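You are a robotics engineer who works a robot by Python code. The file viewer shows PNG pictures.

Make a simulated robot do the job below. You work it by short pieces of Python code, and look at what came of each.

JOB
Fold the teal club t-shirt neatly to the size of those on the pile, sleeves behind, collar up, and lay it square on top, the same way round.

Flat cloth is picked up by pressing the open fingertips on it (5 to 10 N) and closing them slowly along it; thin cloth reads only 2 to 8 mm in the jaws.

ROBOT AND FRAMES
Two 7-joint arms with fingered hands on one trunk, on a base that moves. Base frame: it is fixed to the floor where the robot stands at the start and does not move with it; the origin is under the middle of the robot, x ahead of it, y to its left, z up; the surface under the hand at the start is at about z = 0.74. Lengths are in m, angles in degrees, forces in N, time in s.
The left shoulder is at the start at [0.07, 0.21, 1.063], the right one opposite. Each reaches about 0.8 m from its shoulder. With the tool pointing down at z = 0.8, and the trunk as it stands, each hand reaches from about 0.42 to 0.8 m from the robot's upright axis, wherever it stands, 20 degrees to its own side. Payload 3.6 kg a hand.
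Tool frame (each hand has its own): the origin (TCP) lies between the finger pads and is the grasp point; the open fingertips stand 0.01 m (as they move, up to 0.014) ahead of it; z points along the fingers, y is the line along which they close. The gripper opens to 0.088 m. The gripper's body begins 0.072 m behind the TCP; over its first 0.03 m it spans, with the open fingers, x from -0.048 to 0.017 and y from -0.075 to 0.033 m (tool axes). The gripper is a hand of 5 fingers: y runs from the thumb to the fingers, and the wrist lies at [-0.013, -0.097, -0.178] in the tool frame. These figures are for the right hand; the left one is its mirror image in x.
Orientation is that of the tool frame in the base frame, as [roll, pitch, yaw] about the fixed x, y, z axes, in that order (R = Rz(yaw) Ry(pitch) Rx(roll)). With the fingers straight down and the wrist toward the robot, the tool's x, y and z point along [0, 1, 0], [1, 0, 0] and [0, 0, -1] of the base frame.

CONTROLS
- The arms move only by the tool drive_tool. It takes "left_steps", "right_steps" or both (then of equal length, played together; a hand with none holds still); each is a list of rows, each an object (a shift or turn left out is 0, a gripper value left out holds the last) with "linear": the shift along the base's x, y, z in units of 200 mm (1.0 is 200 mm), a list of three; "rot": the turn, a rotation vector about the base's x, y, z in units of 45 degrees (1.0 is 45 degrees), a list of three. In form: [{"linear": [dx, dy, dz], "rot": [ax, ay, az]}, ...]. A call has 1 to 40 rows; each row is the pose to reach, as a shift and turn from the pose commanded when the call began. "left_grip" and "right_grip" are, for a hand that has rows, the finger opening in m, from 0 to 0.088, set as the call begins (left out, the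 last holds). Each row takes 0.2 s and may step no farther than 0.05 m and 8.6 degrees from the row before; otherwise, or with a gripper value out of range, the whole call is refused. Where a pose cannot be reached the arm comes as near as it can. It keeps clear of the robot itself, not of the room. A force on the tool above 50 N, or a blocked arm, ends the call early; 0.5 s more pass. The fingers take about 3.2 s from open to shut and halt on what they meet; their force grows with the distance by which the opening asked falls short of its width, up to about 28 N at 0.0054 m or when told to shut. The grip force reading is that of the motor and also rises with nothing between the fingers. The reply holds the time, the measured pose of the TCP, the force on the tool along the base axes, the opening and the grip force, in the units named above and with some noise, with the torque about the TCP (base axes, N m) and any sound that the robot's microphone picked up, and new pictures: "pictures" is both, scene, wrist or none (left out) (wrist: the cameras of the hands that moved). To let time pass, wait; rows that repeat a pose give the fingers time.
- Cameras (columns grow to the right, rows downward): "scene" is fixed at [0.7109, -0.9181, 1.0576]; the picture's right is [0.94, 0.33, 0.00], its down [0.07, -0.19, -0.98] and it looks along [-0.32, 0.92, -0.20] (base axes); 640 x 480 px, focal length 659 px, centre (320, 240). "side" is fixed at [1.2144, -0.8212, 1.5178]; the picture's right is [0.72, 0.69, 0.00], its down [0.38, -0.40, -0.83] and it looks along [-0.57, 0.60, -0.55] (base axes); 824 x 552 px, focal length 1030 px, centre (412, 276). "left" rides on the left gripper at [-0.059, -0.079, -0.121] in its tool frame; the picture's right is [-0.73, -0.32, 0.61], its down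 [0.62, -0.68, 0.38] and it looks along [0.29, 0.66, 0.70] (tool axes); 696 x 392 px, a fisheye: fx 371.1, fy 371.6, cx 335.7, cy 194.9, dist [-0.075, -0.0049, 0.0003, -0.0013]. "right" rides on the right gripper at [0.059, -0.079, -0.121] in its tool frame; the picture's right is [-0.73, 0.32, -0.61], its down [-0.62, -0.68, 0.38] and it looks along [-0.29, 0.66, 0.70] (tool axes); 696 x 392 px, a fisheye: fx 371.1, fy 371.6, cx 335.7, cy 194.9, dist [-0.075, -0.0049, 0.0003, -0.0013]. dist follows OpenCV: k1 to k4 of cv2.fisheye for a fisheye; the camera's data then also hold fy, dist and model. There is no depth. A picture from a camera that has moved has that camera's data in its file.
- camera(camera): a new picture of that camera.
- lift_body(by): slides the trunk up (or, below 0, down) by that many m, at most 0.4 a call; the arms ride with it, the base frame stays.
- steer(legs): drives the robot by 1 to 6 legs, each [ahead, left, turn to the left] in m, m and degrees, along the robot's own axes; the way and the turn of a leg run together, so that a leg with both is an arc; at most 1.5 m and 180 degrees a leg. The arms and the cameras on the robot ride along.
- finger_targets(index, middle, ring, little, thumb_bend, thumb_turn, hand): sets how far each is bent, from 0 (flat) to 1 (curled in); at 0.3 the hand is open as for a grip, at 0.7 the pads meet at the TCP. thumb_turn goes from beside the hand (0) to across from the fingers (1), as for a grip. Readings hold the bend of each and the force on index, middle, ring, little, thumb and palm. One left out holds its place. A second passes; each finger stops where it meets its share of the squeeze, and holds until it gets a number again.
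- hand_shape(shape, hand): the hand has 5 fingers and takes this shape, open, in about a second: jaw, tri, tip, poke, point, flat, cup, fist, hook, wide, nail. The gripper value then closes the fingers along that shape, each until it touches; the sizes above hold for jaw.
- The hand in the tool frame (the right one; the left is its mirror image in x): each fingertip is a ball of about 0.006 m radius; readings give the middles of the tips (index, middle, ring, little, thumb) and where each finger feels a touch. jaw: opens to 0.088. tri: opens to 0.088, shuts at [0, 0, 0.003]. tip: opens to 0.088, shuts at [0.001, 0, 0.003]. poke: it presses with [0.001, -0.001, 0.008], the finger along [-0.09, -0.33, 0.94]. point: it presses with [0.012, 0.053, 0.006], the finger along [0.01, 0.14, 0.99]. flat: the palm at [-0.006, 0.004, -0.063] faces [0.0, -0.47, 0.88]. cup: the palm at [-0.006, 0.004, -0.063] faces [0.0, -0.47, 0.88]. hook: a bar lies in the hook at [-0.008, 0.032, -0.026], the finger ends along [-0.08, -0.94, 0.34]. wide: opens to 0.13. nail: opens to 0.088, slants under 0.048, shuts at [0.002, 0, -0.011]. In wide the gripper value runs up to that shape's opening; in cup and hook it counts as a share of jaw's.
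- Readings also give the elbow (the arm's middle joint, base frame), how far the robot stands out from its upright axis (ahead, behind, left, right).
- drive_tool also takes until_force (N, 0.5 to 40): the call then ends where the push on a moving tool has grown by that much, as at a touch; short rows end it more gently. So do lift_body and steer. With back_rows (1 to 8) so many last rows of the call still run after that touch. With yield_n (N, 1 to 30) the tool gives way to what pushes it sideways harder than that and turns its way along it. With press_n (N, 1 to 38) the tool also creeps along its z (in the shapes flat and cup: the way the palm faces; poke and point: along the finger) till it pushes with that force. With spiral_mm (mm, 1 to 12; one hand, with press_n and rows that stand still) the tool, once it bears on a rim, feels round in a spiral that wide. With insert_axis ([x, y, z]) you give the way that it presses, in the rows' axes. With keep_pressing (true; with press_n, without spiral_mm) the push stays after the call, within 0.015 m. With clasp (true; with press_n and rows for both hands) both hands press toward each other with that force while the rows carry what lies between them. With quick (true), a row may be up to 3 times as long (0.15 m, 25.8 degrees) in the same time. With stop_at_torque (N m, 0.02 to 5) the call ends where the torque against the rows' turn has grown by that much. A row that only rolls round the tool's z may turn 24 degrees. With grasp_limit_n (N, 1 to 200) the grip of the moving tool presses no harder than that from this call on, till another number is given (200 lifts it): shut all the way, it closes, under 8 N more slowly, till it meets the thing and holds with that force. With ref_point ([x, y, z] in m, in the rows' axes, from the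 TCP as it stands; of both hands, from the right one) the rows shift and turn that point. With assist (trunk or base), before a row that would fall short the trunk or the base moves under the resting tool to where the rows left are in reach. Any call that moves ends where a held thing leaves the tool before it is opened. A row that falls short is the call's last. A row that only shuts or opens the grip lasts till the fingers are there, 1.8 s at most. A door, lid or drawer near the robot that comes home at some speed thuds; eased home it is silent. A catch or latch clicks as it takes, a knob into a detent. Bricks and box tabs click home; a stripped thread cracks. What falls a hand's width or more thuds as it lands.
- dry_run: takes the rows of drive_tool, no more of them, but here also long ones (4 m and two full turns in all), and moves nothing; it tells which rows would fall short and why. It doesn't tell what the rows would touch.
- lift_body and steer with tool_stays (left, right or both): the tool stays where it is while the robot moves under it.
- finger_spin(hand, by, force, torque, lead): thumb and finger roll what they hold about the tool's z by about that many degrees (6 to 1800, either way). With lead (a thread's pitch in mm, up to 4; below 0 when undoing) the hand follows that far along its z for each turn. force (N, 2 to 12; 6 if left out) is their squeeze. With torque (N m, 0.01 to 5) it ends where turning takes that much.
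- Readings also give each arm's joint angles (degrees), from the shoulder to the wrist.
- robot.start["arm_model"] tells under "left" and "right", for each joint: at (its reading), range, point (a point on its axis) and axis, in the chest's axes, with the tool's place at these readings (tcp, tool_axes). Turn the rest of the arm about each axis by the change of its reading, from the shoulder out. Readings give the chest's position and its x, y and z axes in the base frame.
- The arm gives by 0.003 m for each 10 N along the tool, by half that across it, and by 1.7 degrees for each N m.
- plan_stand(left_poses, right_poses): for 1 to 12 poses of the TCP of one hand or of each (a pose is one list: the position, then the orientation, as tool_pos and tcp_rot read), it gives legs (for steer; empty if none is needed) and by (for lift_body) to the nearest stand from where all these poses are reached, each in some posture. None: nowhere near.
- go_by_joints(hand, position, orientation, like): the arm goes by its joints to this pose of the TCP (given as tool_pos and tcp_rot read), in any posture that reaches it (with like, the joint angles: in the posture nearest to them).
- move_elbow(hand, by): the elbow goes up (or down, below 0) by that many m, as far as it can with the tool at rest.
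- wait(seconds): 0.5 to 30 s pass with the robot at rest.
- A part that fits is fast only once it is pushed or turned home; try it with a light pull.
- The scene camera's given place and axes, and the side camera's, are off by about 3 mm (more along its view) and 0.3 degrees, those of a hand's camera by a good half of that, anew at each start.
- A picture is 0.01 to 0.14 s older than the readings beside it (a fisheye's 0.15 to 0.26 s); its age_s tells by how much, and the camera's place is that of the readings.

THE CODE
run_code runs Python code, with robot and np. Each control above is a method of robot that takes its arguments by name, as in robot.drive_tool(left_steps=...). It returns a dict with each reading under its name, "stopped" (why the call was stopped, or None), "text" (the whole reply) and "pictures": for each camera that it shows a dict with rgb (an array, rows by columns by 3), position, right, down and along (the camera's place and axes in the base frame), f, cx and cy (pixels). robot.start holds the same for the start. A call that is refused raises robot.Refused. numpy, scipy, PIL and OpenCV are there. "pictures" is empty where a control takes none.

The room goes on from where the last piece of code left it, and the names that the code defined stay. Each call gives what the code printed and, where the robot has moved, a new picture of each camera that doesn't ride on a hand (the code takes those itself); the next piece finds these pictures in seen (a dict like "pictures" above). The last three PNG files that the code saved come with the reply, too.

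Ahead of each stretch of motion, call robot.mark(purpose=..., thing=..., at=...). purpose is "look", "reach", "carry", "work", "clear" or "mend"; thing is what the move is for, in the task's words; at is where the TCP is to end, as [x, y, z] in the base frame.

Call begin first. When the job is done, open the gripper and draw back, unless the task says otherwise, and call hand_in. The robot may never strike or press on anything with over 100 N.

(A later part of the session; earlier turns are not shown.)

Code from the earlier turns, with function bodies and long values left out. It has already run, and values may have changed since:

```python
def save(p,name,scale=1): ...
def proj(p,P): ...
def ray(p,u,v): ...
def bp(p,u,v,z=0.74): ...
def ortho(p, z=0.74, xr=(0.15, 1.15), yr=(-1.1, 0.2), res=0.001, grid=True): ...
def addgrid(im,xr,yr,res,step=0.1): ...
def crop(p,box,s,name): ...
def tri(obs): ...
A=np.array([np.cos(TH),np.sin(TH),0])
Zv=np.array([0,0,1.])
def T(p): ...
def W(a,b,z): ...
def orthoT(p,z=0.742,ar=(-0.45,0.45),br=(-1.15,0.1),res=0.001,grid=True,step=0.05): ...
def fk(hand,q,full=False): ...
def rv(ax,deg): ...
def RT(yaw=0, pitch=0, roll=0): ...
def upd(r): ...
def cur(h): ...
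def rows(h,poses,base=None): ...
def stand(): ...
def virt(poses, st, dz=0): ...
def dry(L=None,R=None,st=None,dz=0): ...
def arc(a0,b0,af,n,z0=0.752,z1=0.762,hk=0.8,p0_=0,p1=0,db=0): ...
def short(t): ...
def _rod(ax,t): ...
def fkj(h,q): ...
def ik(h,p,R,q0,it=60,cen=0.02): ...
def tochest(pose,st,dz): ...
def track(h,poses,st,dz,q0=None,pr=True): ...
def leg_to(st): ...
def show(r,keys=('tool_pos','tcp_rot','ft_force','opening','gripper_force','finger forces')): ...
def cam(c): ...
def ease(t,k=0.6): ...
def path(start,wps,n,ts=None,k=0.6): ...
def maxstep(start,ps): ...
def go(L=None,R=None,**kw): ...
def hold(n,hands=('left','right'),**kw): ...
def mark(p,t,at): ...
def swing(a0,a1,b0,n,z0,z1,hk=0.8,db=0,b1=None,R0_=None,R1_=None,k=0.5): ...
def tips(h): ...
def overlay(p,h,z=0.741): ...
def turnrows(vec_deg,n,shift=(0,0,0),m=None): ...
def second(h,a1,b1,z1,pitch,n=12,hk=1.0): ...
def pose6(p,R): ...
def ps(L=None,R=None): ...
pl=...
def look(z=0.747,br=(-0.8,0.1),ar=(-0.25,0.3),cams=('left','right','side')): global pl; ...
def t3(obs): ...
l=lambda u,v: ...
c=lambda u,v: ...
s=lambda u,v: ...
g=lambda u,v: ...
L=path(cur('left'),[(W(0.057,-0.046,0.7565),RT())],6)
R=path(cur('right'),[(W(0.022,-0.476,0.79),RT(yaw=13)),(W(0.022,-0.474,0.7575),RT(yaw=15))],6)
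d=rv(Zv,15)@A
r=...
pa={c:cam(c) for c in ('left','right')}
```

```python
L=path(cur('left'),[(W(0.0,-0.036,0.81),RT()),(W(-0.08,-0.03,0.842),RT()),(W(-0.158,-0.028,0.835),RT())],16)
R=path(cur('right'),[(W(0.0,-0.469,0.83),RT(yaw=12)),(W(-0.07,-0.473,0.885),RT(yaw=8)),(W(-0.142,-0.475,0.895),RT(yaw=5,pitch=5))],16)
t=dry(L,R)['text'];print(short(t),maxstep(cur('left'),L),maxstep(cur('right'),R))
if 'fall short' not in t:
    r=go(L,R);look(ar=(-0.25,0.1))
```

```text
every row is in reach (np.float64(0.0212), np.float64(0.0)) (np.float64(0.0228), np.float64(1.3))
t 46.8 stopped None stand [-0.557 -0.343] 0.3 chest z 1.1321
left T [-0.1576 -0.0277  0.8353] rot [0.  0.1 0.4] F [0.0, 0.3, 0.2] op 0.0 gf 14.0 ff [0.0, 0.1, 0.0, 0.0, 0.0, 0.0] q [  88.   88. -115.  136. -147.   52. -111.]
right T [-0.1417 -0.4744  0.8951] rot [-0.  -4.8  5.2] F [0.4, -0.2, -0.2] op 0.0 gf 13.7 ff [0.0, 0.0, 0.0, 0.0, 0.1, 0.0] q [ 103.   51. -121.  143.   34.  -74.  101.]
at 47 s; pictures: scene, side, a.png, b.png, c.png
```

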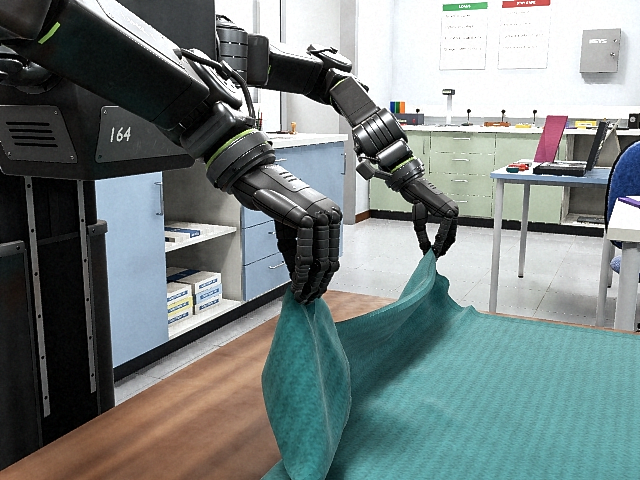

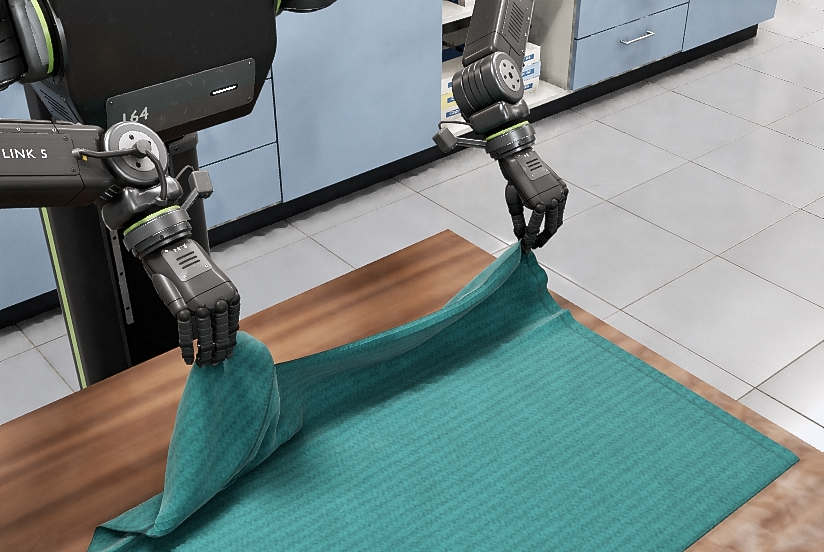

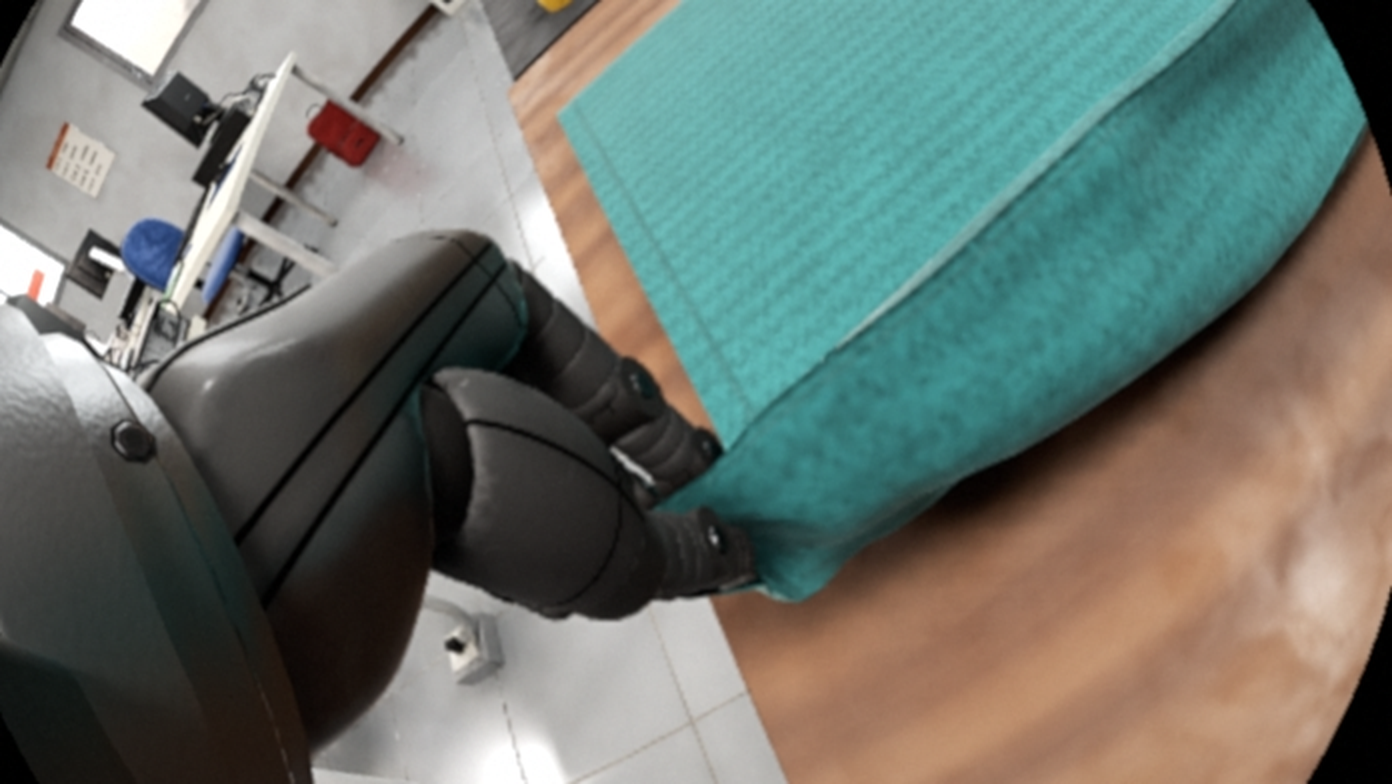

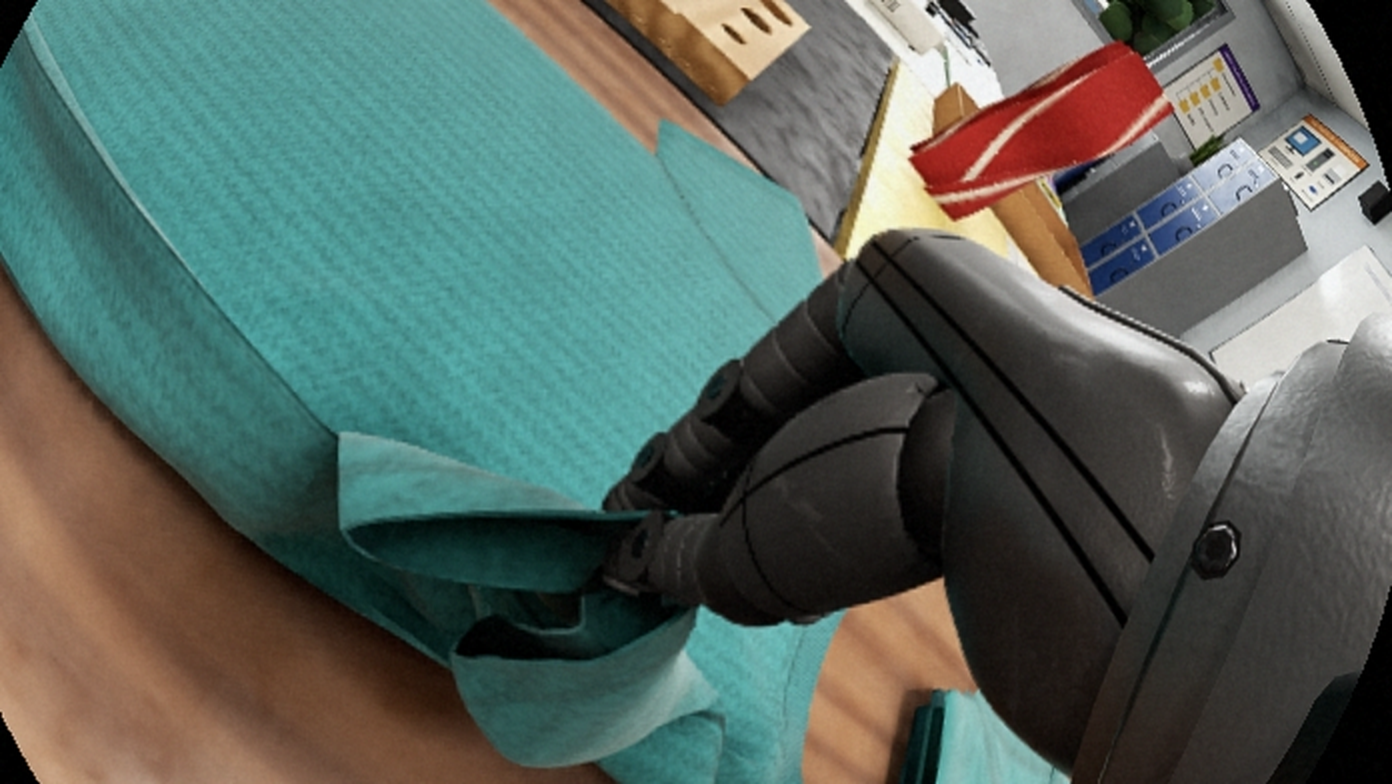

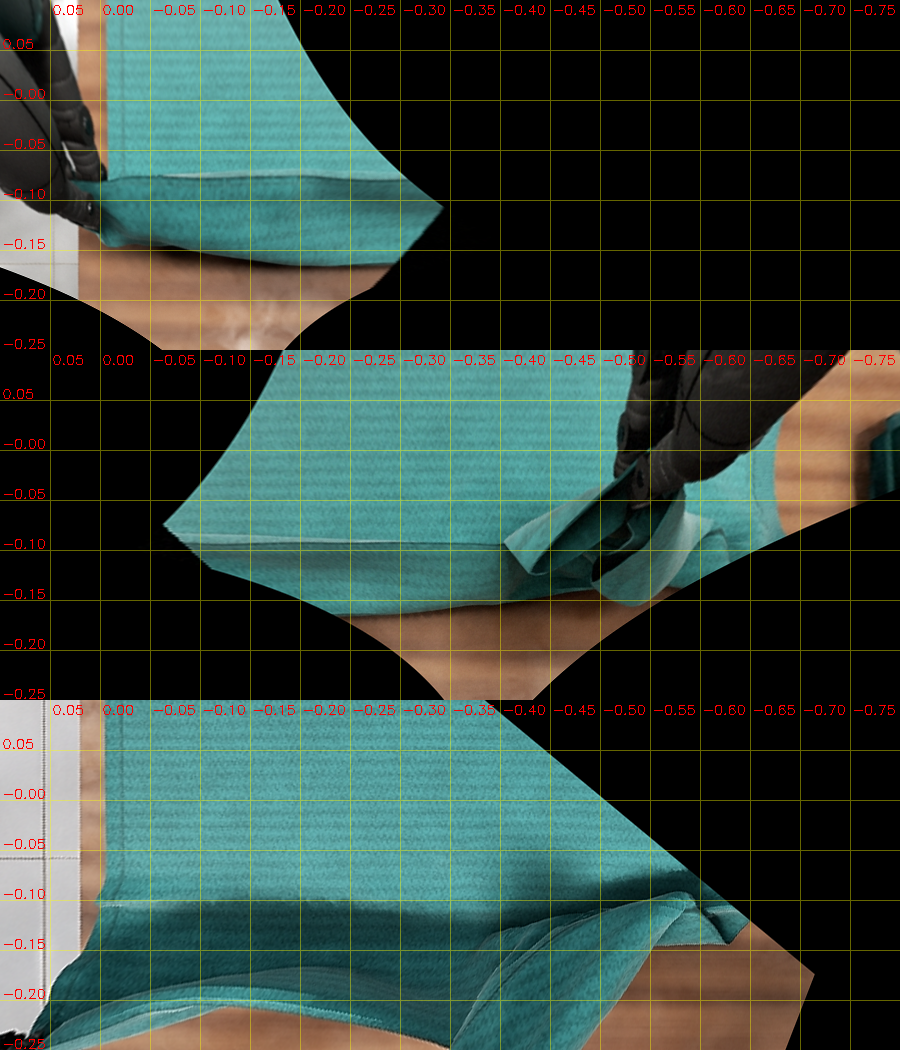

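```python
mark('work','near side and sleeve of the teal t-shirt',W(0.036,-0.472,0.762))
L=path(cur('left'),[(W(-0.115,-0.027,0.815),RT(pitch=-8)),(W(-0.08,-0.028,0.785),RT(pitch=-16)),(W(-0.067,-0.029,0.761),RT(pitch=-20))],15,ts=[0,.4,.75,1])
R=path(cur('right'),[(W(-0.065,-0.48,0.875),RT(yaw=18,pitch=-5)),(W(0.005,-0.477,0.82),RT(yaw=31,pitch=-17)),(W(0.036,-0.472,0.762),RT(yaw=38,pitch=-25))],15,ts=[0,.4,.75,1])
t=dry(L,R)['text'];print(short(t),maxstep(cur('left'),L),maxstep(cur('right'),R))
if 'fall short' not in t:
    r=go(L,R);look(ar=(-0.25,0.15));print(r['left_fingertips'],r['right_fingertips'])
```

```text
every row is in reach (np.float64(0.0123), np.float64(2.0)) (np.float64(0.024), np.float64(4.5))
t 50.5 stopped None stand [-0.557 -0.343] 0.3 chest z 1.1329
left T [-0.0672 -0.0291  0.7604] rot [ 2.1 20.  -0.1] F [-0.1, 0.2, 1.6] op 0.0 gf 13.3 ff [0.0, 0.1, 0.1, 0.0, 0.0, 0.1] q [  88.   60. -119.   98. -111.   47. -131.]
right T [ 0.0357 -0.4722  0.7618] rot [-5.4 24.6 37.2] F [-0.5, 1.3, 0.8] op 0.0 gf 13.8 ff [0.0, 0.0, 0.0, 0.0, 0.1, 0.0] q [  85.   22. -116.   63.   98.  -50.    3.]
[[-0.0063, 0.0031, 0.004], [0.0113, -0.0001, 0.0037], [0.0226, -0.0015, 0.0007], [0.0355, 0.0001, -0.0091], [0.0, -0.0069, 0.0031]] [[0.0042, 0.0023, 0.0032], [-0.0113, 0.0003, 0.004], [-0.0225, -0.0007, 0.0006], [-0.0358, 0.0013, -0.0099], [-0.0027, -0.0058, 0.0029]]
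at 51 s; pictures: scene, side, a.png, b.png, c.png
```

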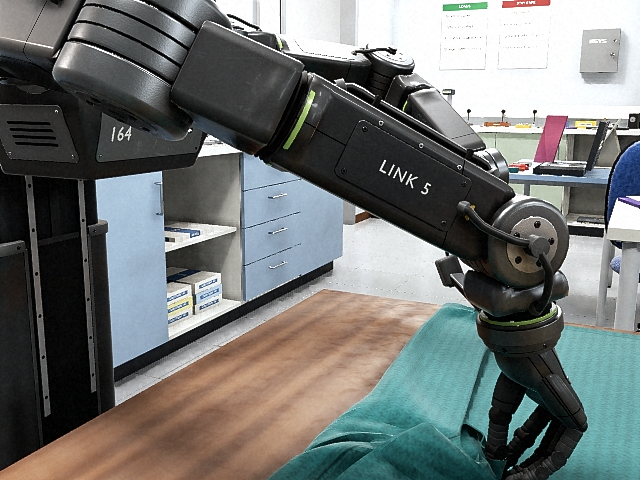

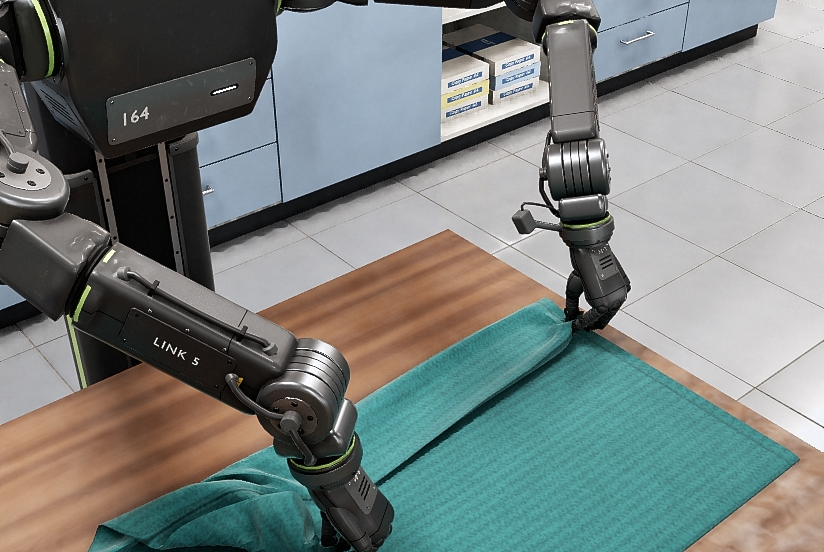

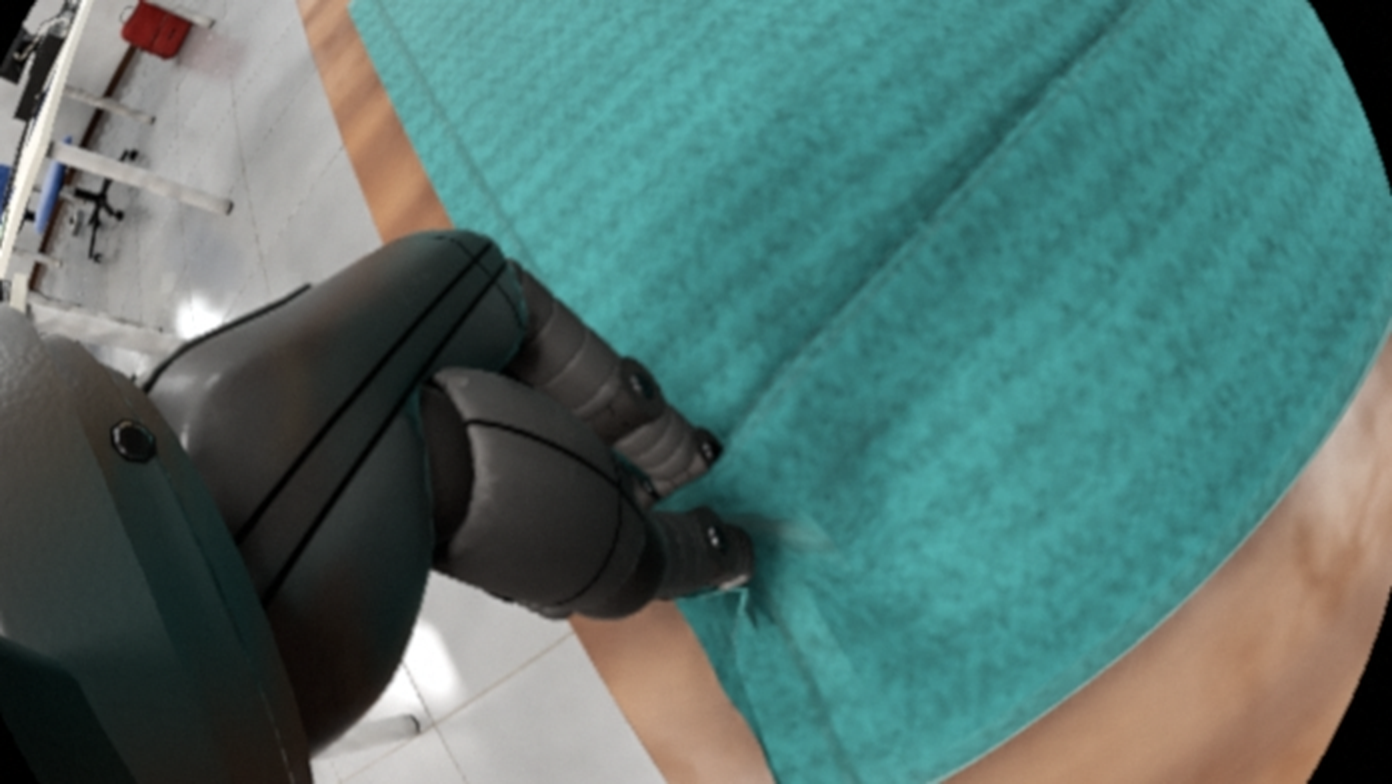

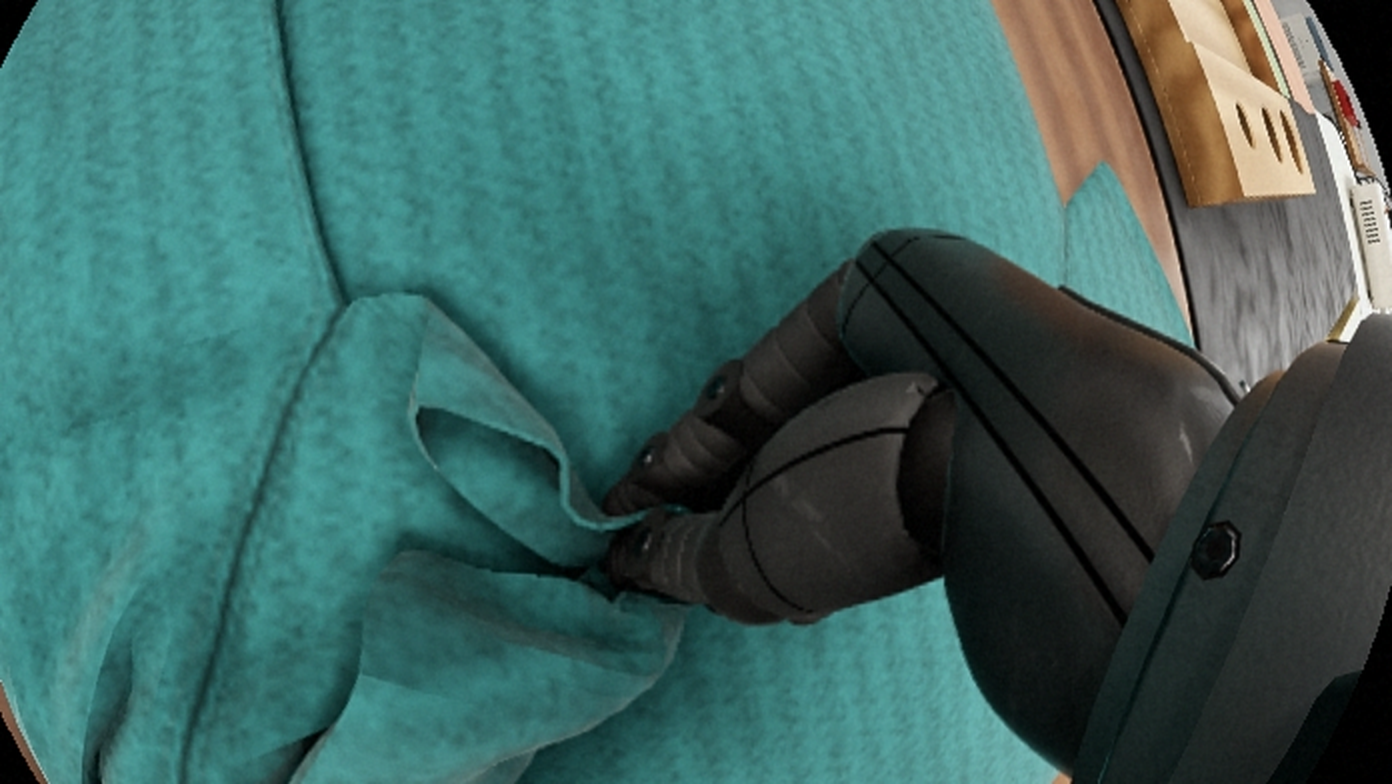

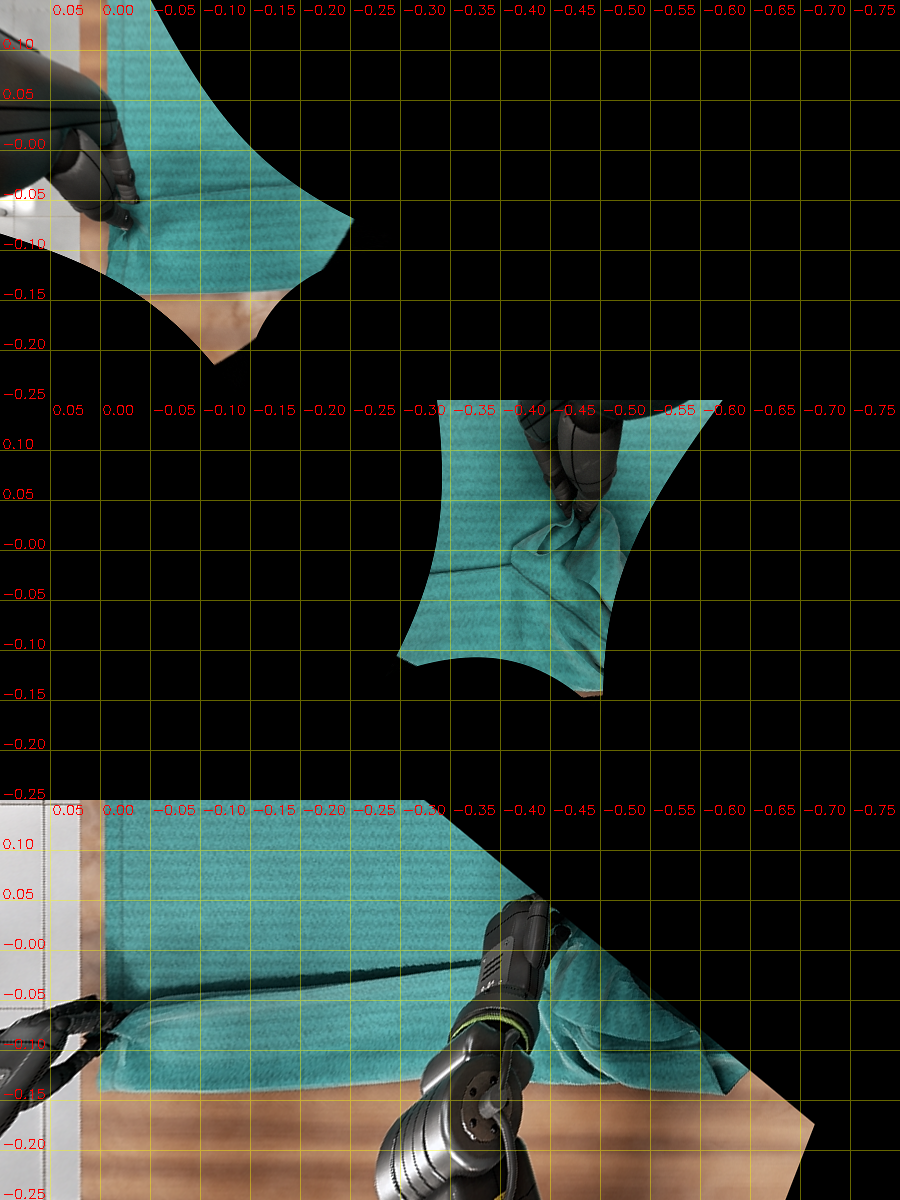

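```python
mark('clear','near side and sleeve of the teal t-shirt',W(0.05,-0.468,0.795))
def relpath(h,steps):
    p,R=cur(h);t=T(p)
    return [(W(t[0]+da,t[1]+db,t[2]+dz),R) for da,db,dz in steps]
zs=[0.001,0.002,0.003,0.004,0.005,0.007,0.012,0.021,0.031]
L=relpath('left',[(0.0,0,z) for z in zs]);R=relpath('right',[(0.002*(i+1),0.001*(i+1),z+0.002) for i,z in enumerate(zs)])
r=go(L,R,left_grip=0.036,right_grip=0.036);look(ar=(-0.25,0.15))
```

```text
t 52.9 stopped None stand [-0.557 -0.343] 0.3 chest z 1.1335
left T [-0.0675 -0.0288  0.7911] rot [ 2.  19.9 -0.1] F [0.0, -0.2, 0.5] op 0.0356 gf 0.0 ff [0.0, 0.0, 0.1, 0.0, 0.1, 0.0] q [  91.   62. -118.  102. -109.   51. -132.]
right T [ 0.0538 -0.4623  0.7947] rot [-5.4 24.6 37.2] F [0.0, 0.4, 0.0] op 0.0356 gf 0.0 ff [0.0, 0.0, 0.0, 0.1, 0.1, 0.0] q [  88.   19. -115.   58.  102.  -54.   -0.]
at 53 s; pictures: scene, side, a.png, b.png, c.png
```

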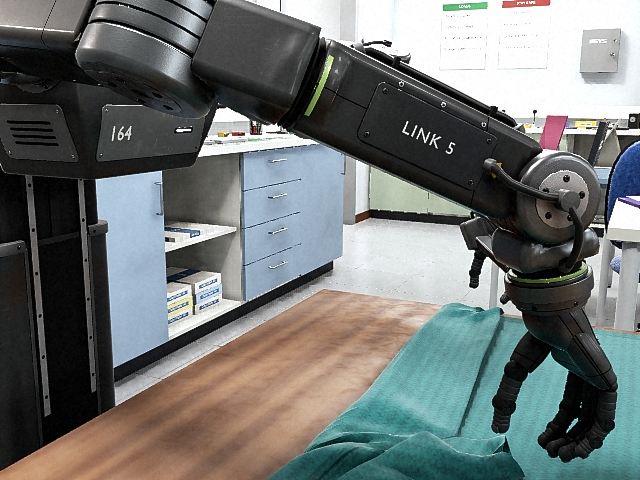

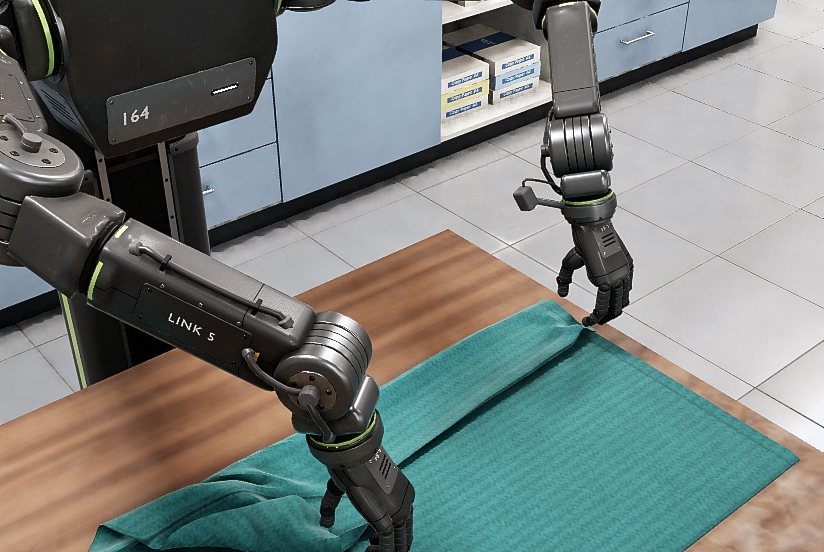

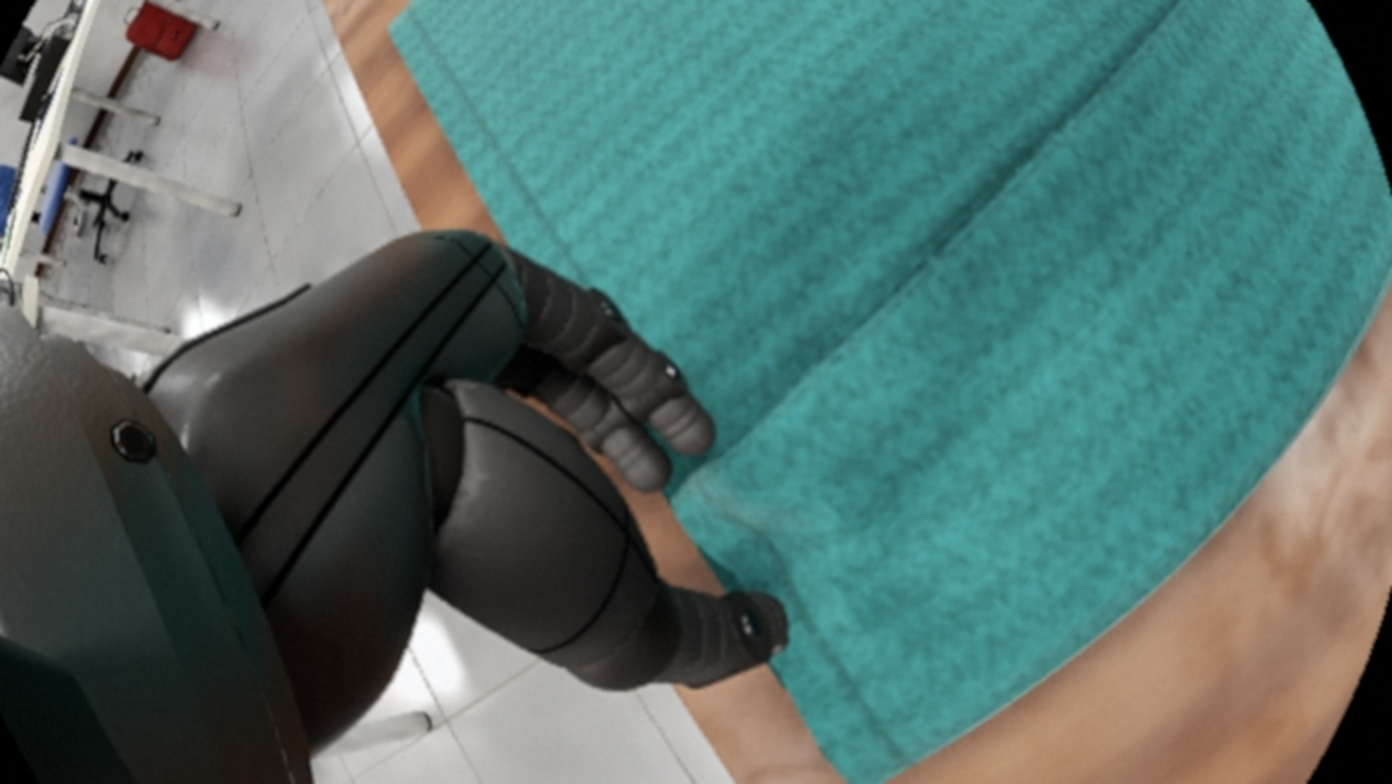

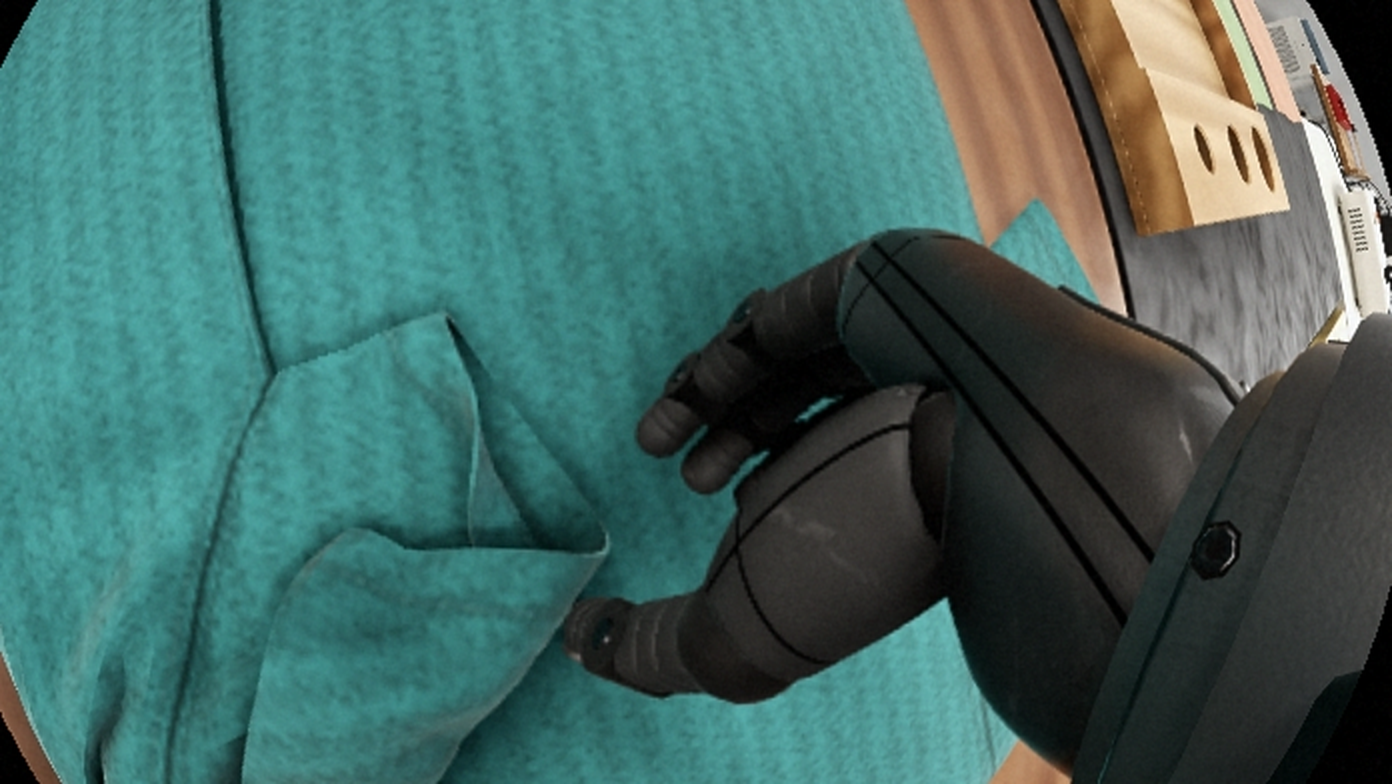

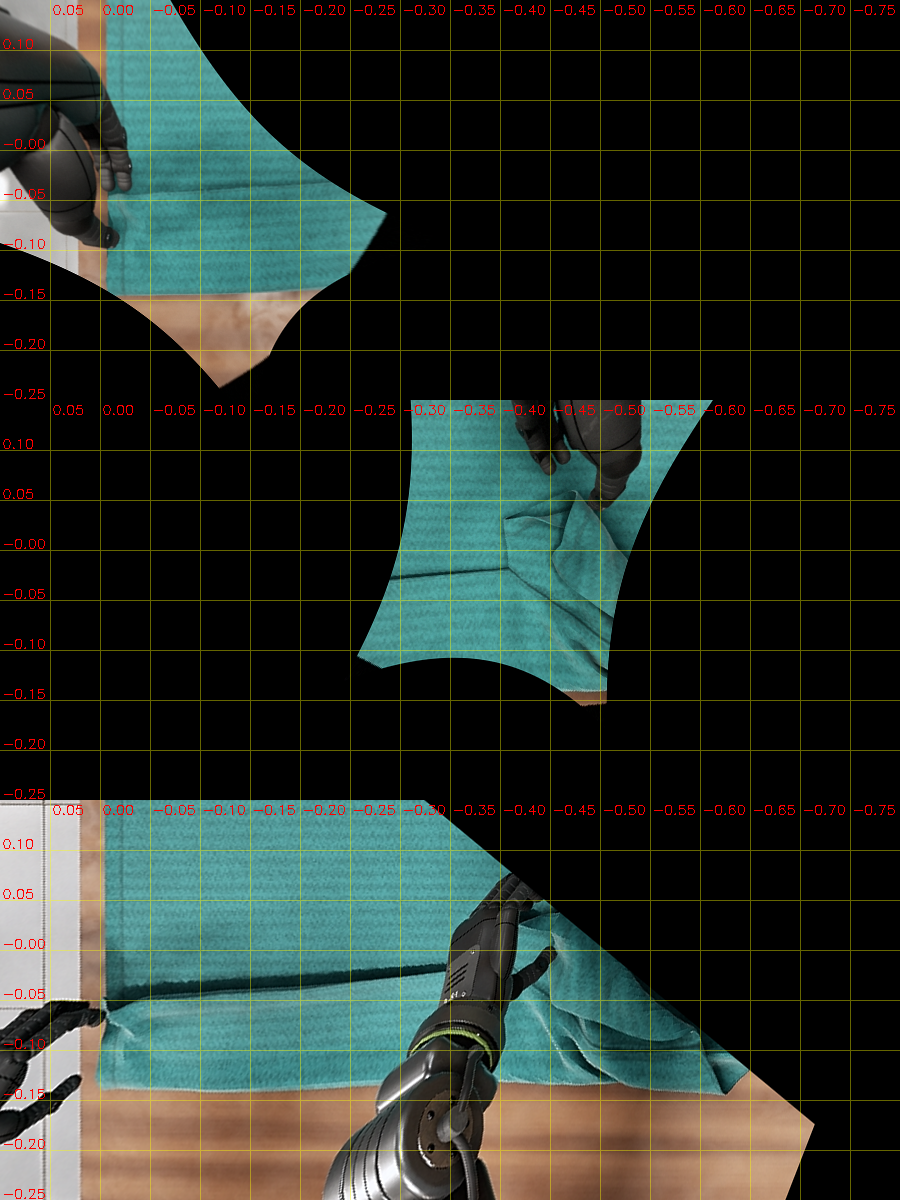

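```python
crop(pl['scene'],(260,400,560,480),4.5,'a.png')
crop(pl['side'],(80,450,400,552),4.2,'b.png')
crop(pl['right'],(0,230,330,392),4.2,'c.png')
```

```text
at 53 s; pictures: a.png, b.png, c.png
```

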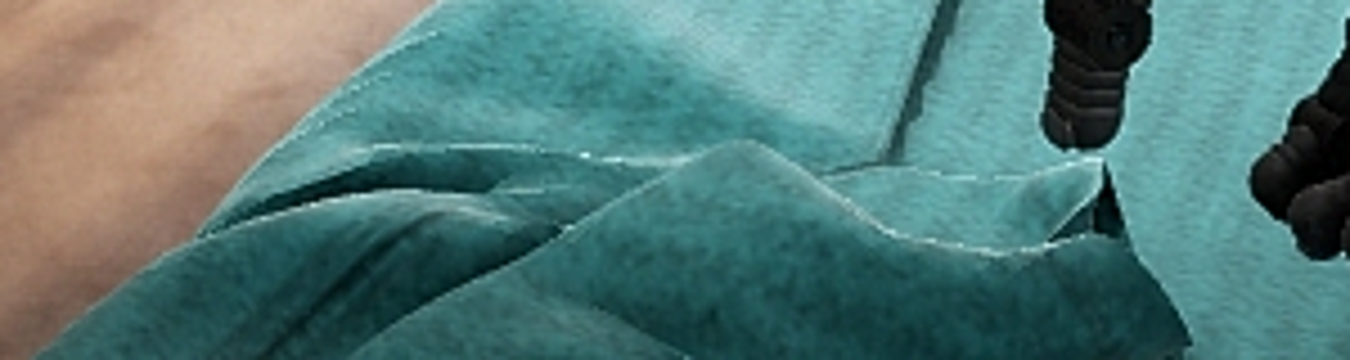

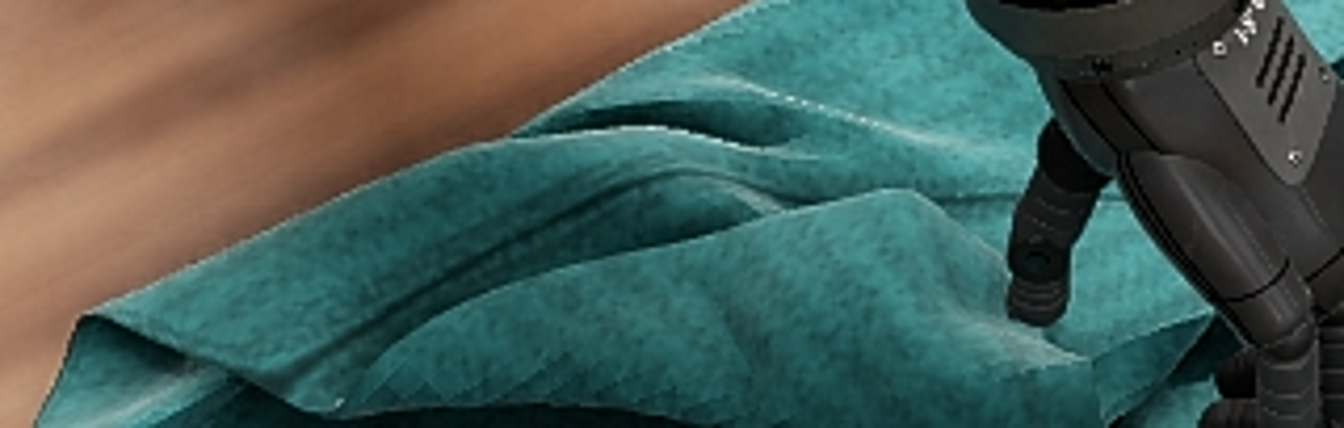

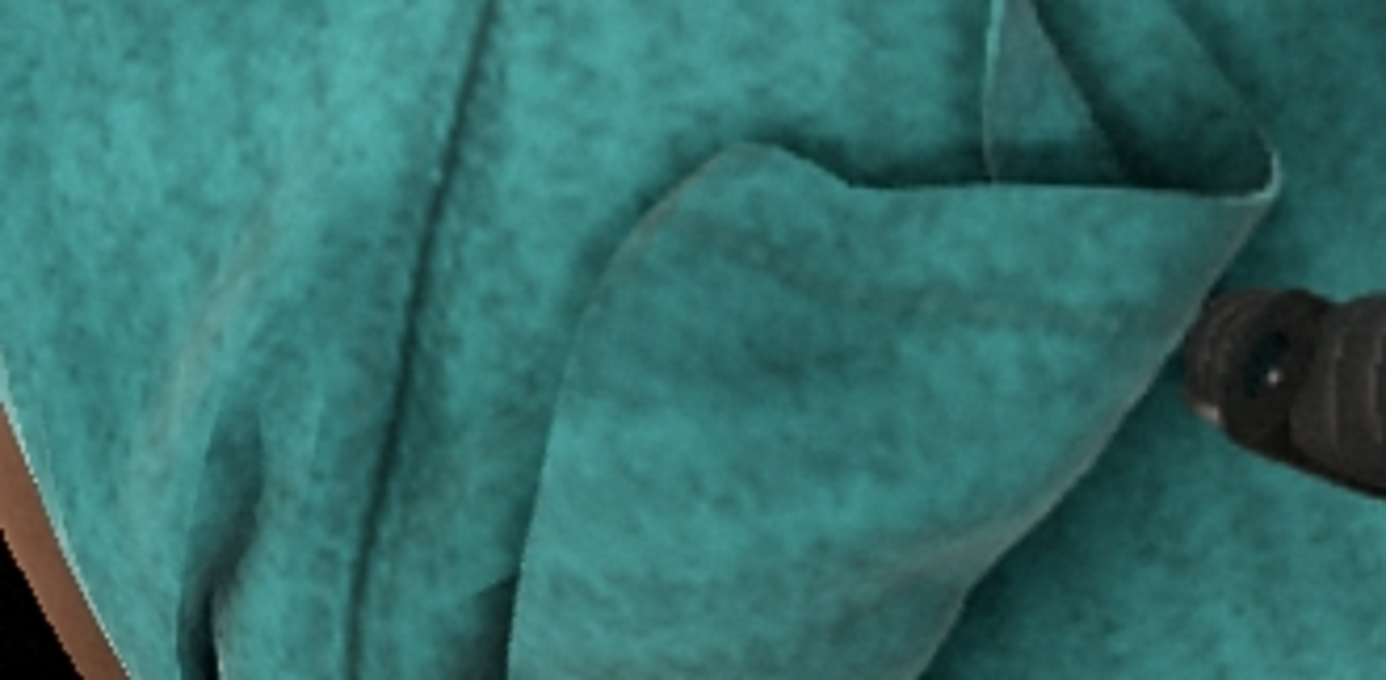

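```python
c=lambda u,v:(pl['scene'],260+u/4.5,400+v/4.5)
s=lambda u,v:(pl['side'],80+u/4.2,450+v/4.2)
g=lambda u,v:(pl['right'],u/4.2,230+v/4.2)
print('tip',t3([s(895,190),g(750,145)]),t3([c(745,142),s(895,190),g(750,145)]))
print('cuff nose',t3([c(1120,238),g(1272,195)]))
print('under',t3([c(1103,160),(pl['right'],222.5,157)]))
print('pit',t3([c(888,162),(pl['right'],137,187)]))
# top edge of the folded-back corner: intersect side rays with right-camera silhouette
sil=[g(*x) for x in ((750,145),(680,185),(625,240),(585,310),(560,410),(535,520),(510,670))]
for x in ((895,190),(780,212),(700,238),(600,262),(520,280),(440,310)):
    best=min(((tri([s(*x),(pl['right'],a[1]*(1-t)+b[1]*t,a[2]*(1-t)+b[2]*t)])) for a,b in zip(sil[:-1],sil[1:]) for t in np.linspace(0,1,10)),key=lambda z:z[1][0])
    print(x,T(best[0]).round(3),best[1].round(4))
```

```text
tip (array([-0.0137, -0.4605,  0.7819]), array([0.0155, 0.0155])) (array([-0.0248, -0.4605,  0.7695]), array([0.0131, 0.0106, 0.0228]))
cuff nose (array([ 0.0441, -0.4722,  0.7719]), array([0.0066, 0.0066]))
under (array([ 0.0269, -0.4057,  0.7512]), array([0.0037, 0.0037]))
pit (array([-0.0197, -0.4083,  0.7404]), array([0.0017, 0.0017]))
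(895, 190) [-0.033 -0.467  0.772] [0.0001 0.0001]
(780, 212) [-0.049 -0.489  0.767] [0. 0.]
(700, 238) [-0.06  -0.505  0.759] [0.0002 0.0002]
(600, 262) [-0.074 -0.519  0.744] [0.0075 0.0075]
(520, 280) [-0.084 -0.529  0.731] [0.0145 0.0145]
(440, 310) [-0.095 -0.541  0.716] [0.0208 0.0208]
at 53 s; pictures: none, as the robot has not moved
```

```python
mark('mend','folded-back corner of the near sleeve',W(-0.024,-0.476,0.763))
L=path(cur('left'),[(W(-0.04,-0.03,0.84),RT(pitch=-10)),(W(0.015,-0.035,0.885),RT())],10)
R=path(cur('right'),[(W(0.025,-0.468,0.818),RT(yaw=18,pitch=-13)),(W(-0.022,-0.476,0.812),RT(yaw=-5))],10)
t=dry(L,R)['text'];print(short(t),maxstep(cur('left'),L),maxstep(cur('right'),R))
prev=pl
if 'fall short' not in t:
    r=go(L,R);look(z=0.762,ar=(-0.25,0.15),cams=('right','side'));overlay(pl['right'],'right',0.755).save('b.png')
```

```text
every row is in reach (np.float64(0.0167), np.float64(2.8)) (np.float64(0.0107), np.float64(6.6))
t 55.4 stopped None stand [-0.557 -0.343] 0.3 chest z 1.1324
left T [ 0.0157 -0.0352  0.8852] rot [ 0.1 -0.  -0.1] F [-0.8, -0.1, -0.1] op 0.0356 gf 0.1 ff [0.0, 0.0, 0.0, 0.0, 0.0, 0.1] q [  98.   62. -113.  103. -121.   48. -125.]
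right T [-0.022  -0.4767  0.8123] rot [-0.1  0.1 -4.7] F [0.5, 0.6, 0.5] op 0.0356 gf 0.0 ff [0.0, 0.0, 0.0, 0.0, 0.0, 0.0] q [  94.   38. -122.  110.   40.  -61.   99.]
at 55 s; pictures: scene, side, a.png, c.png, b.png
```

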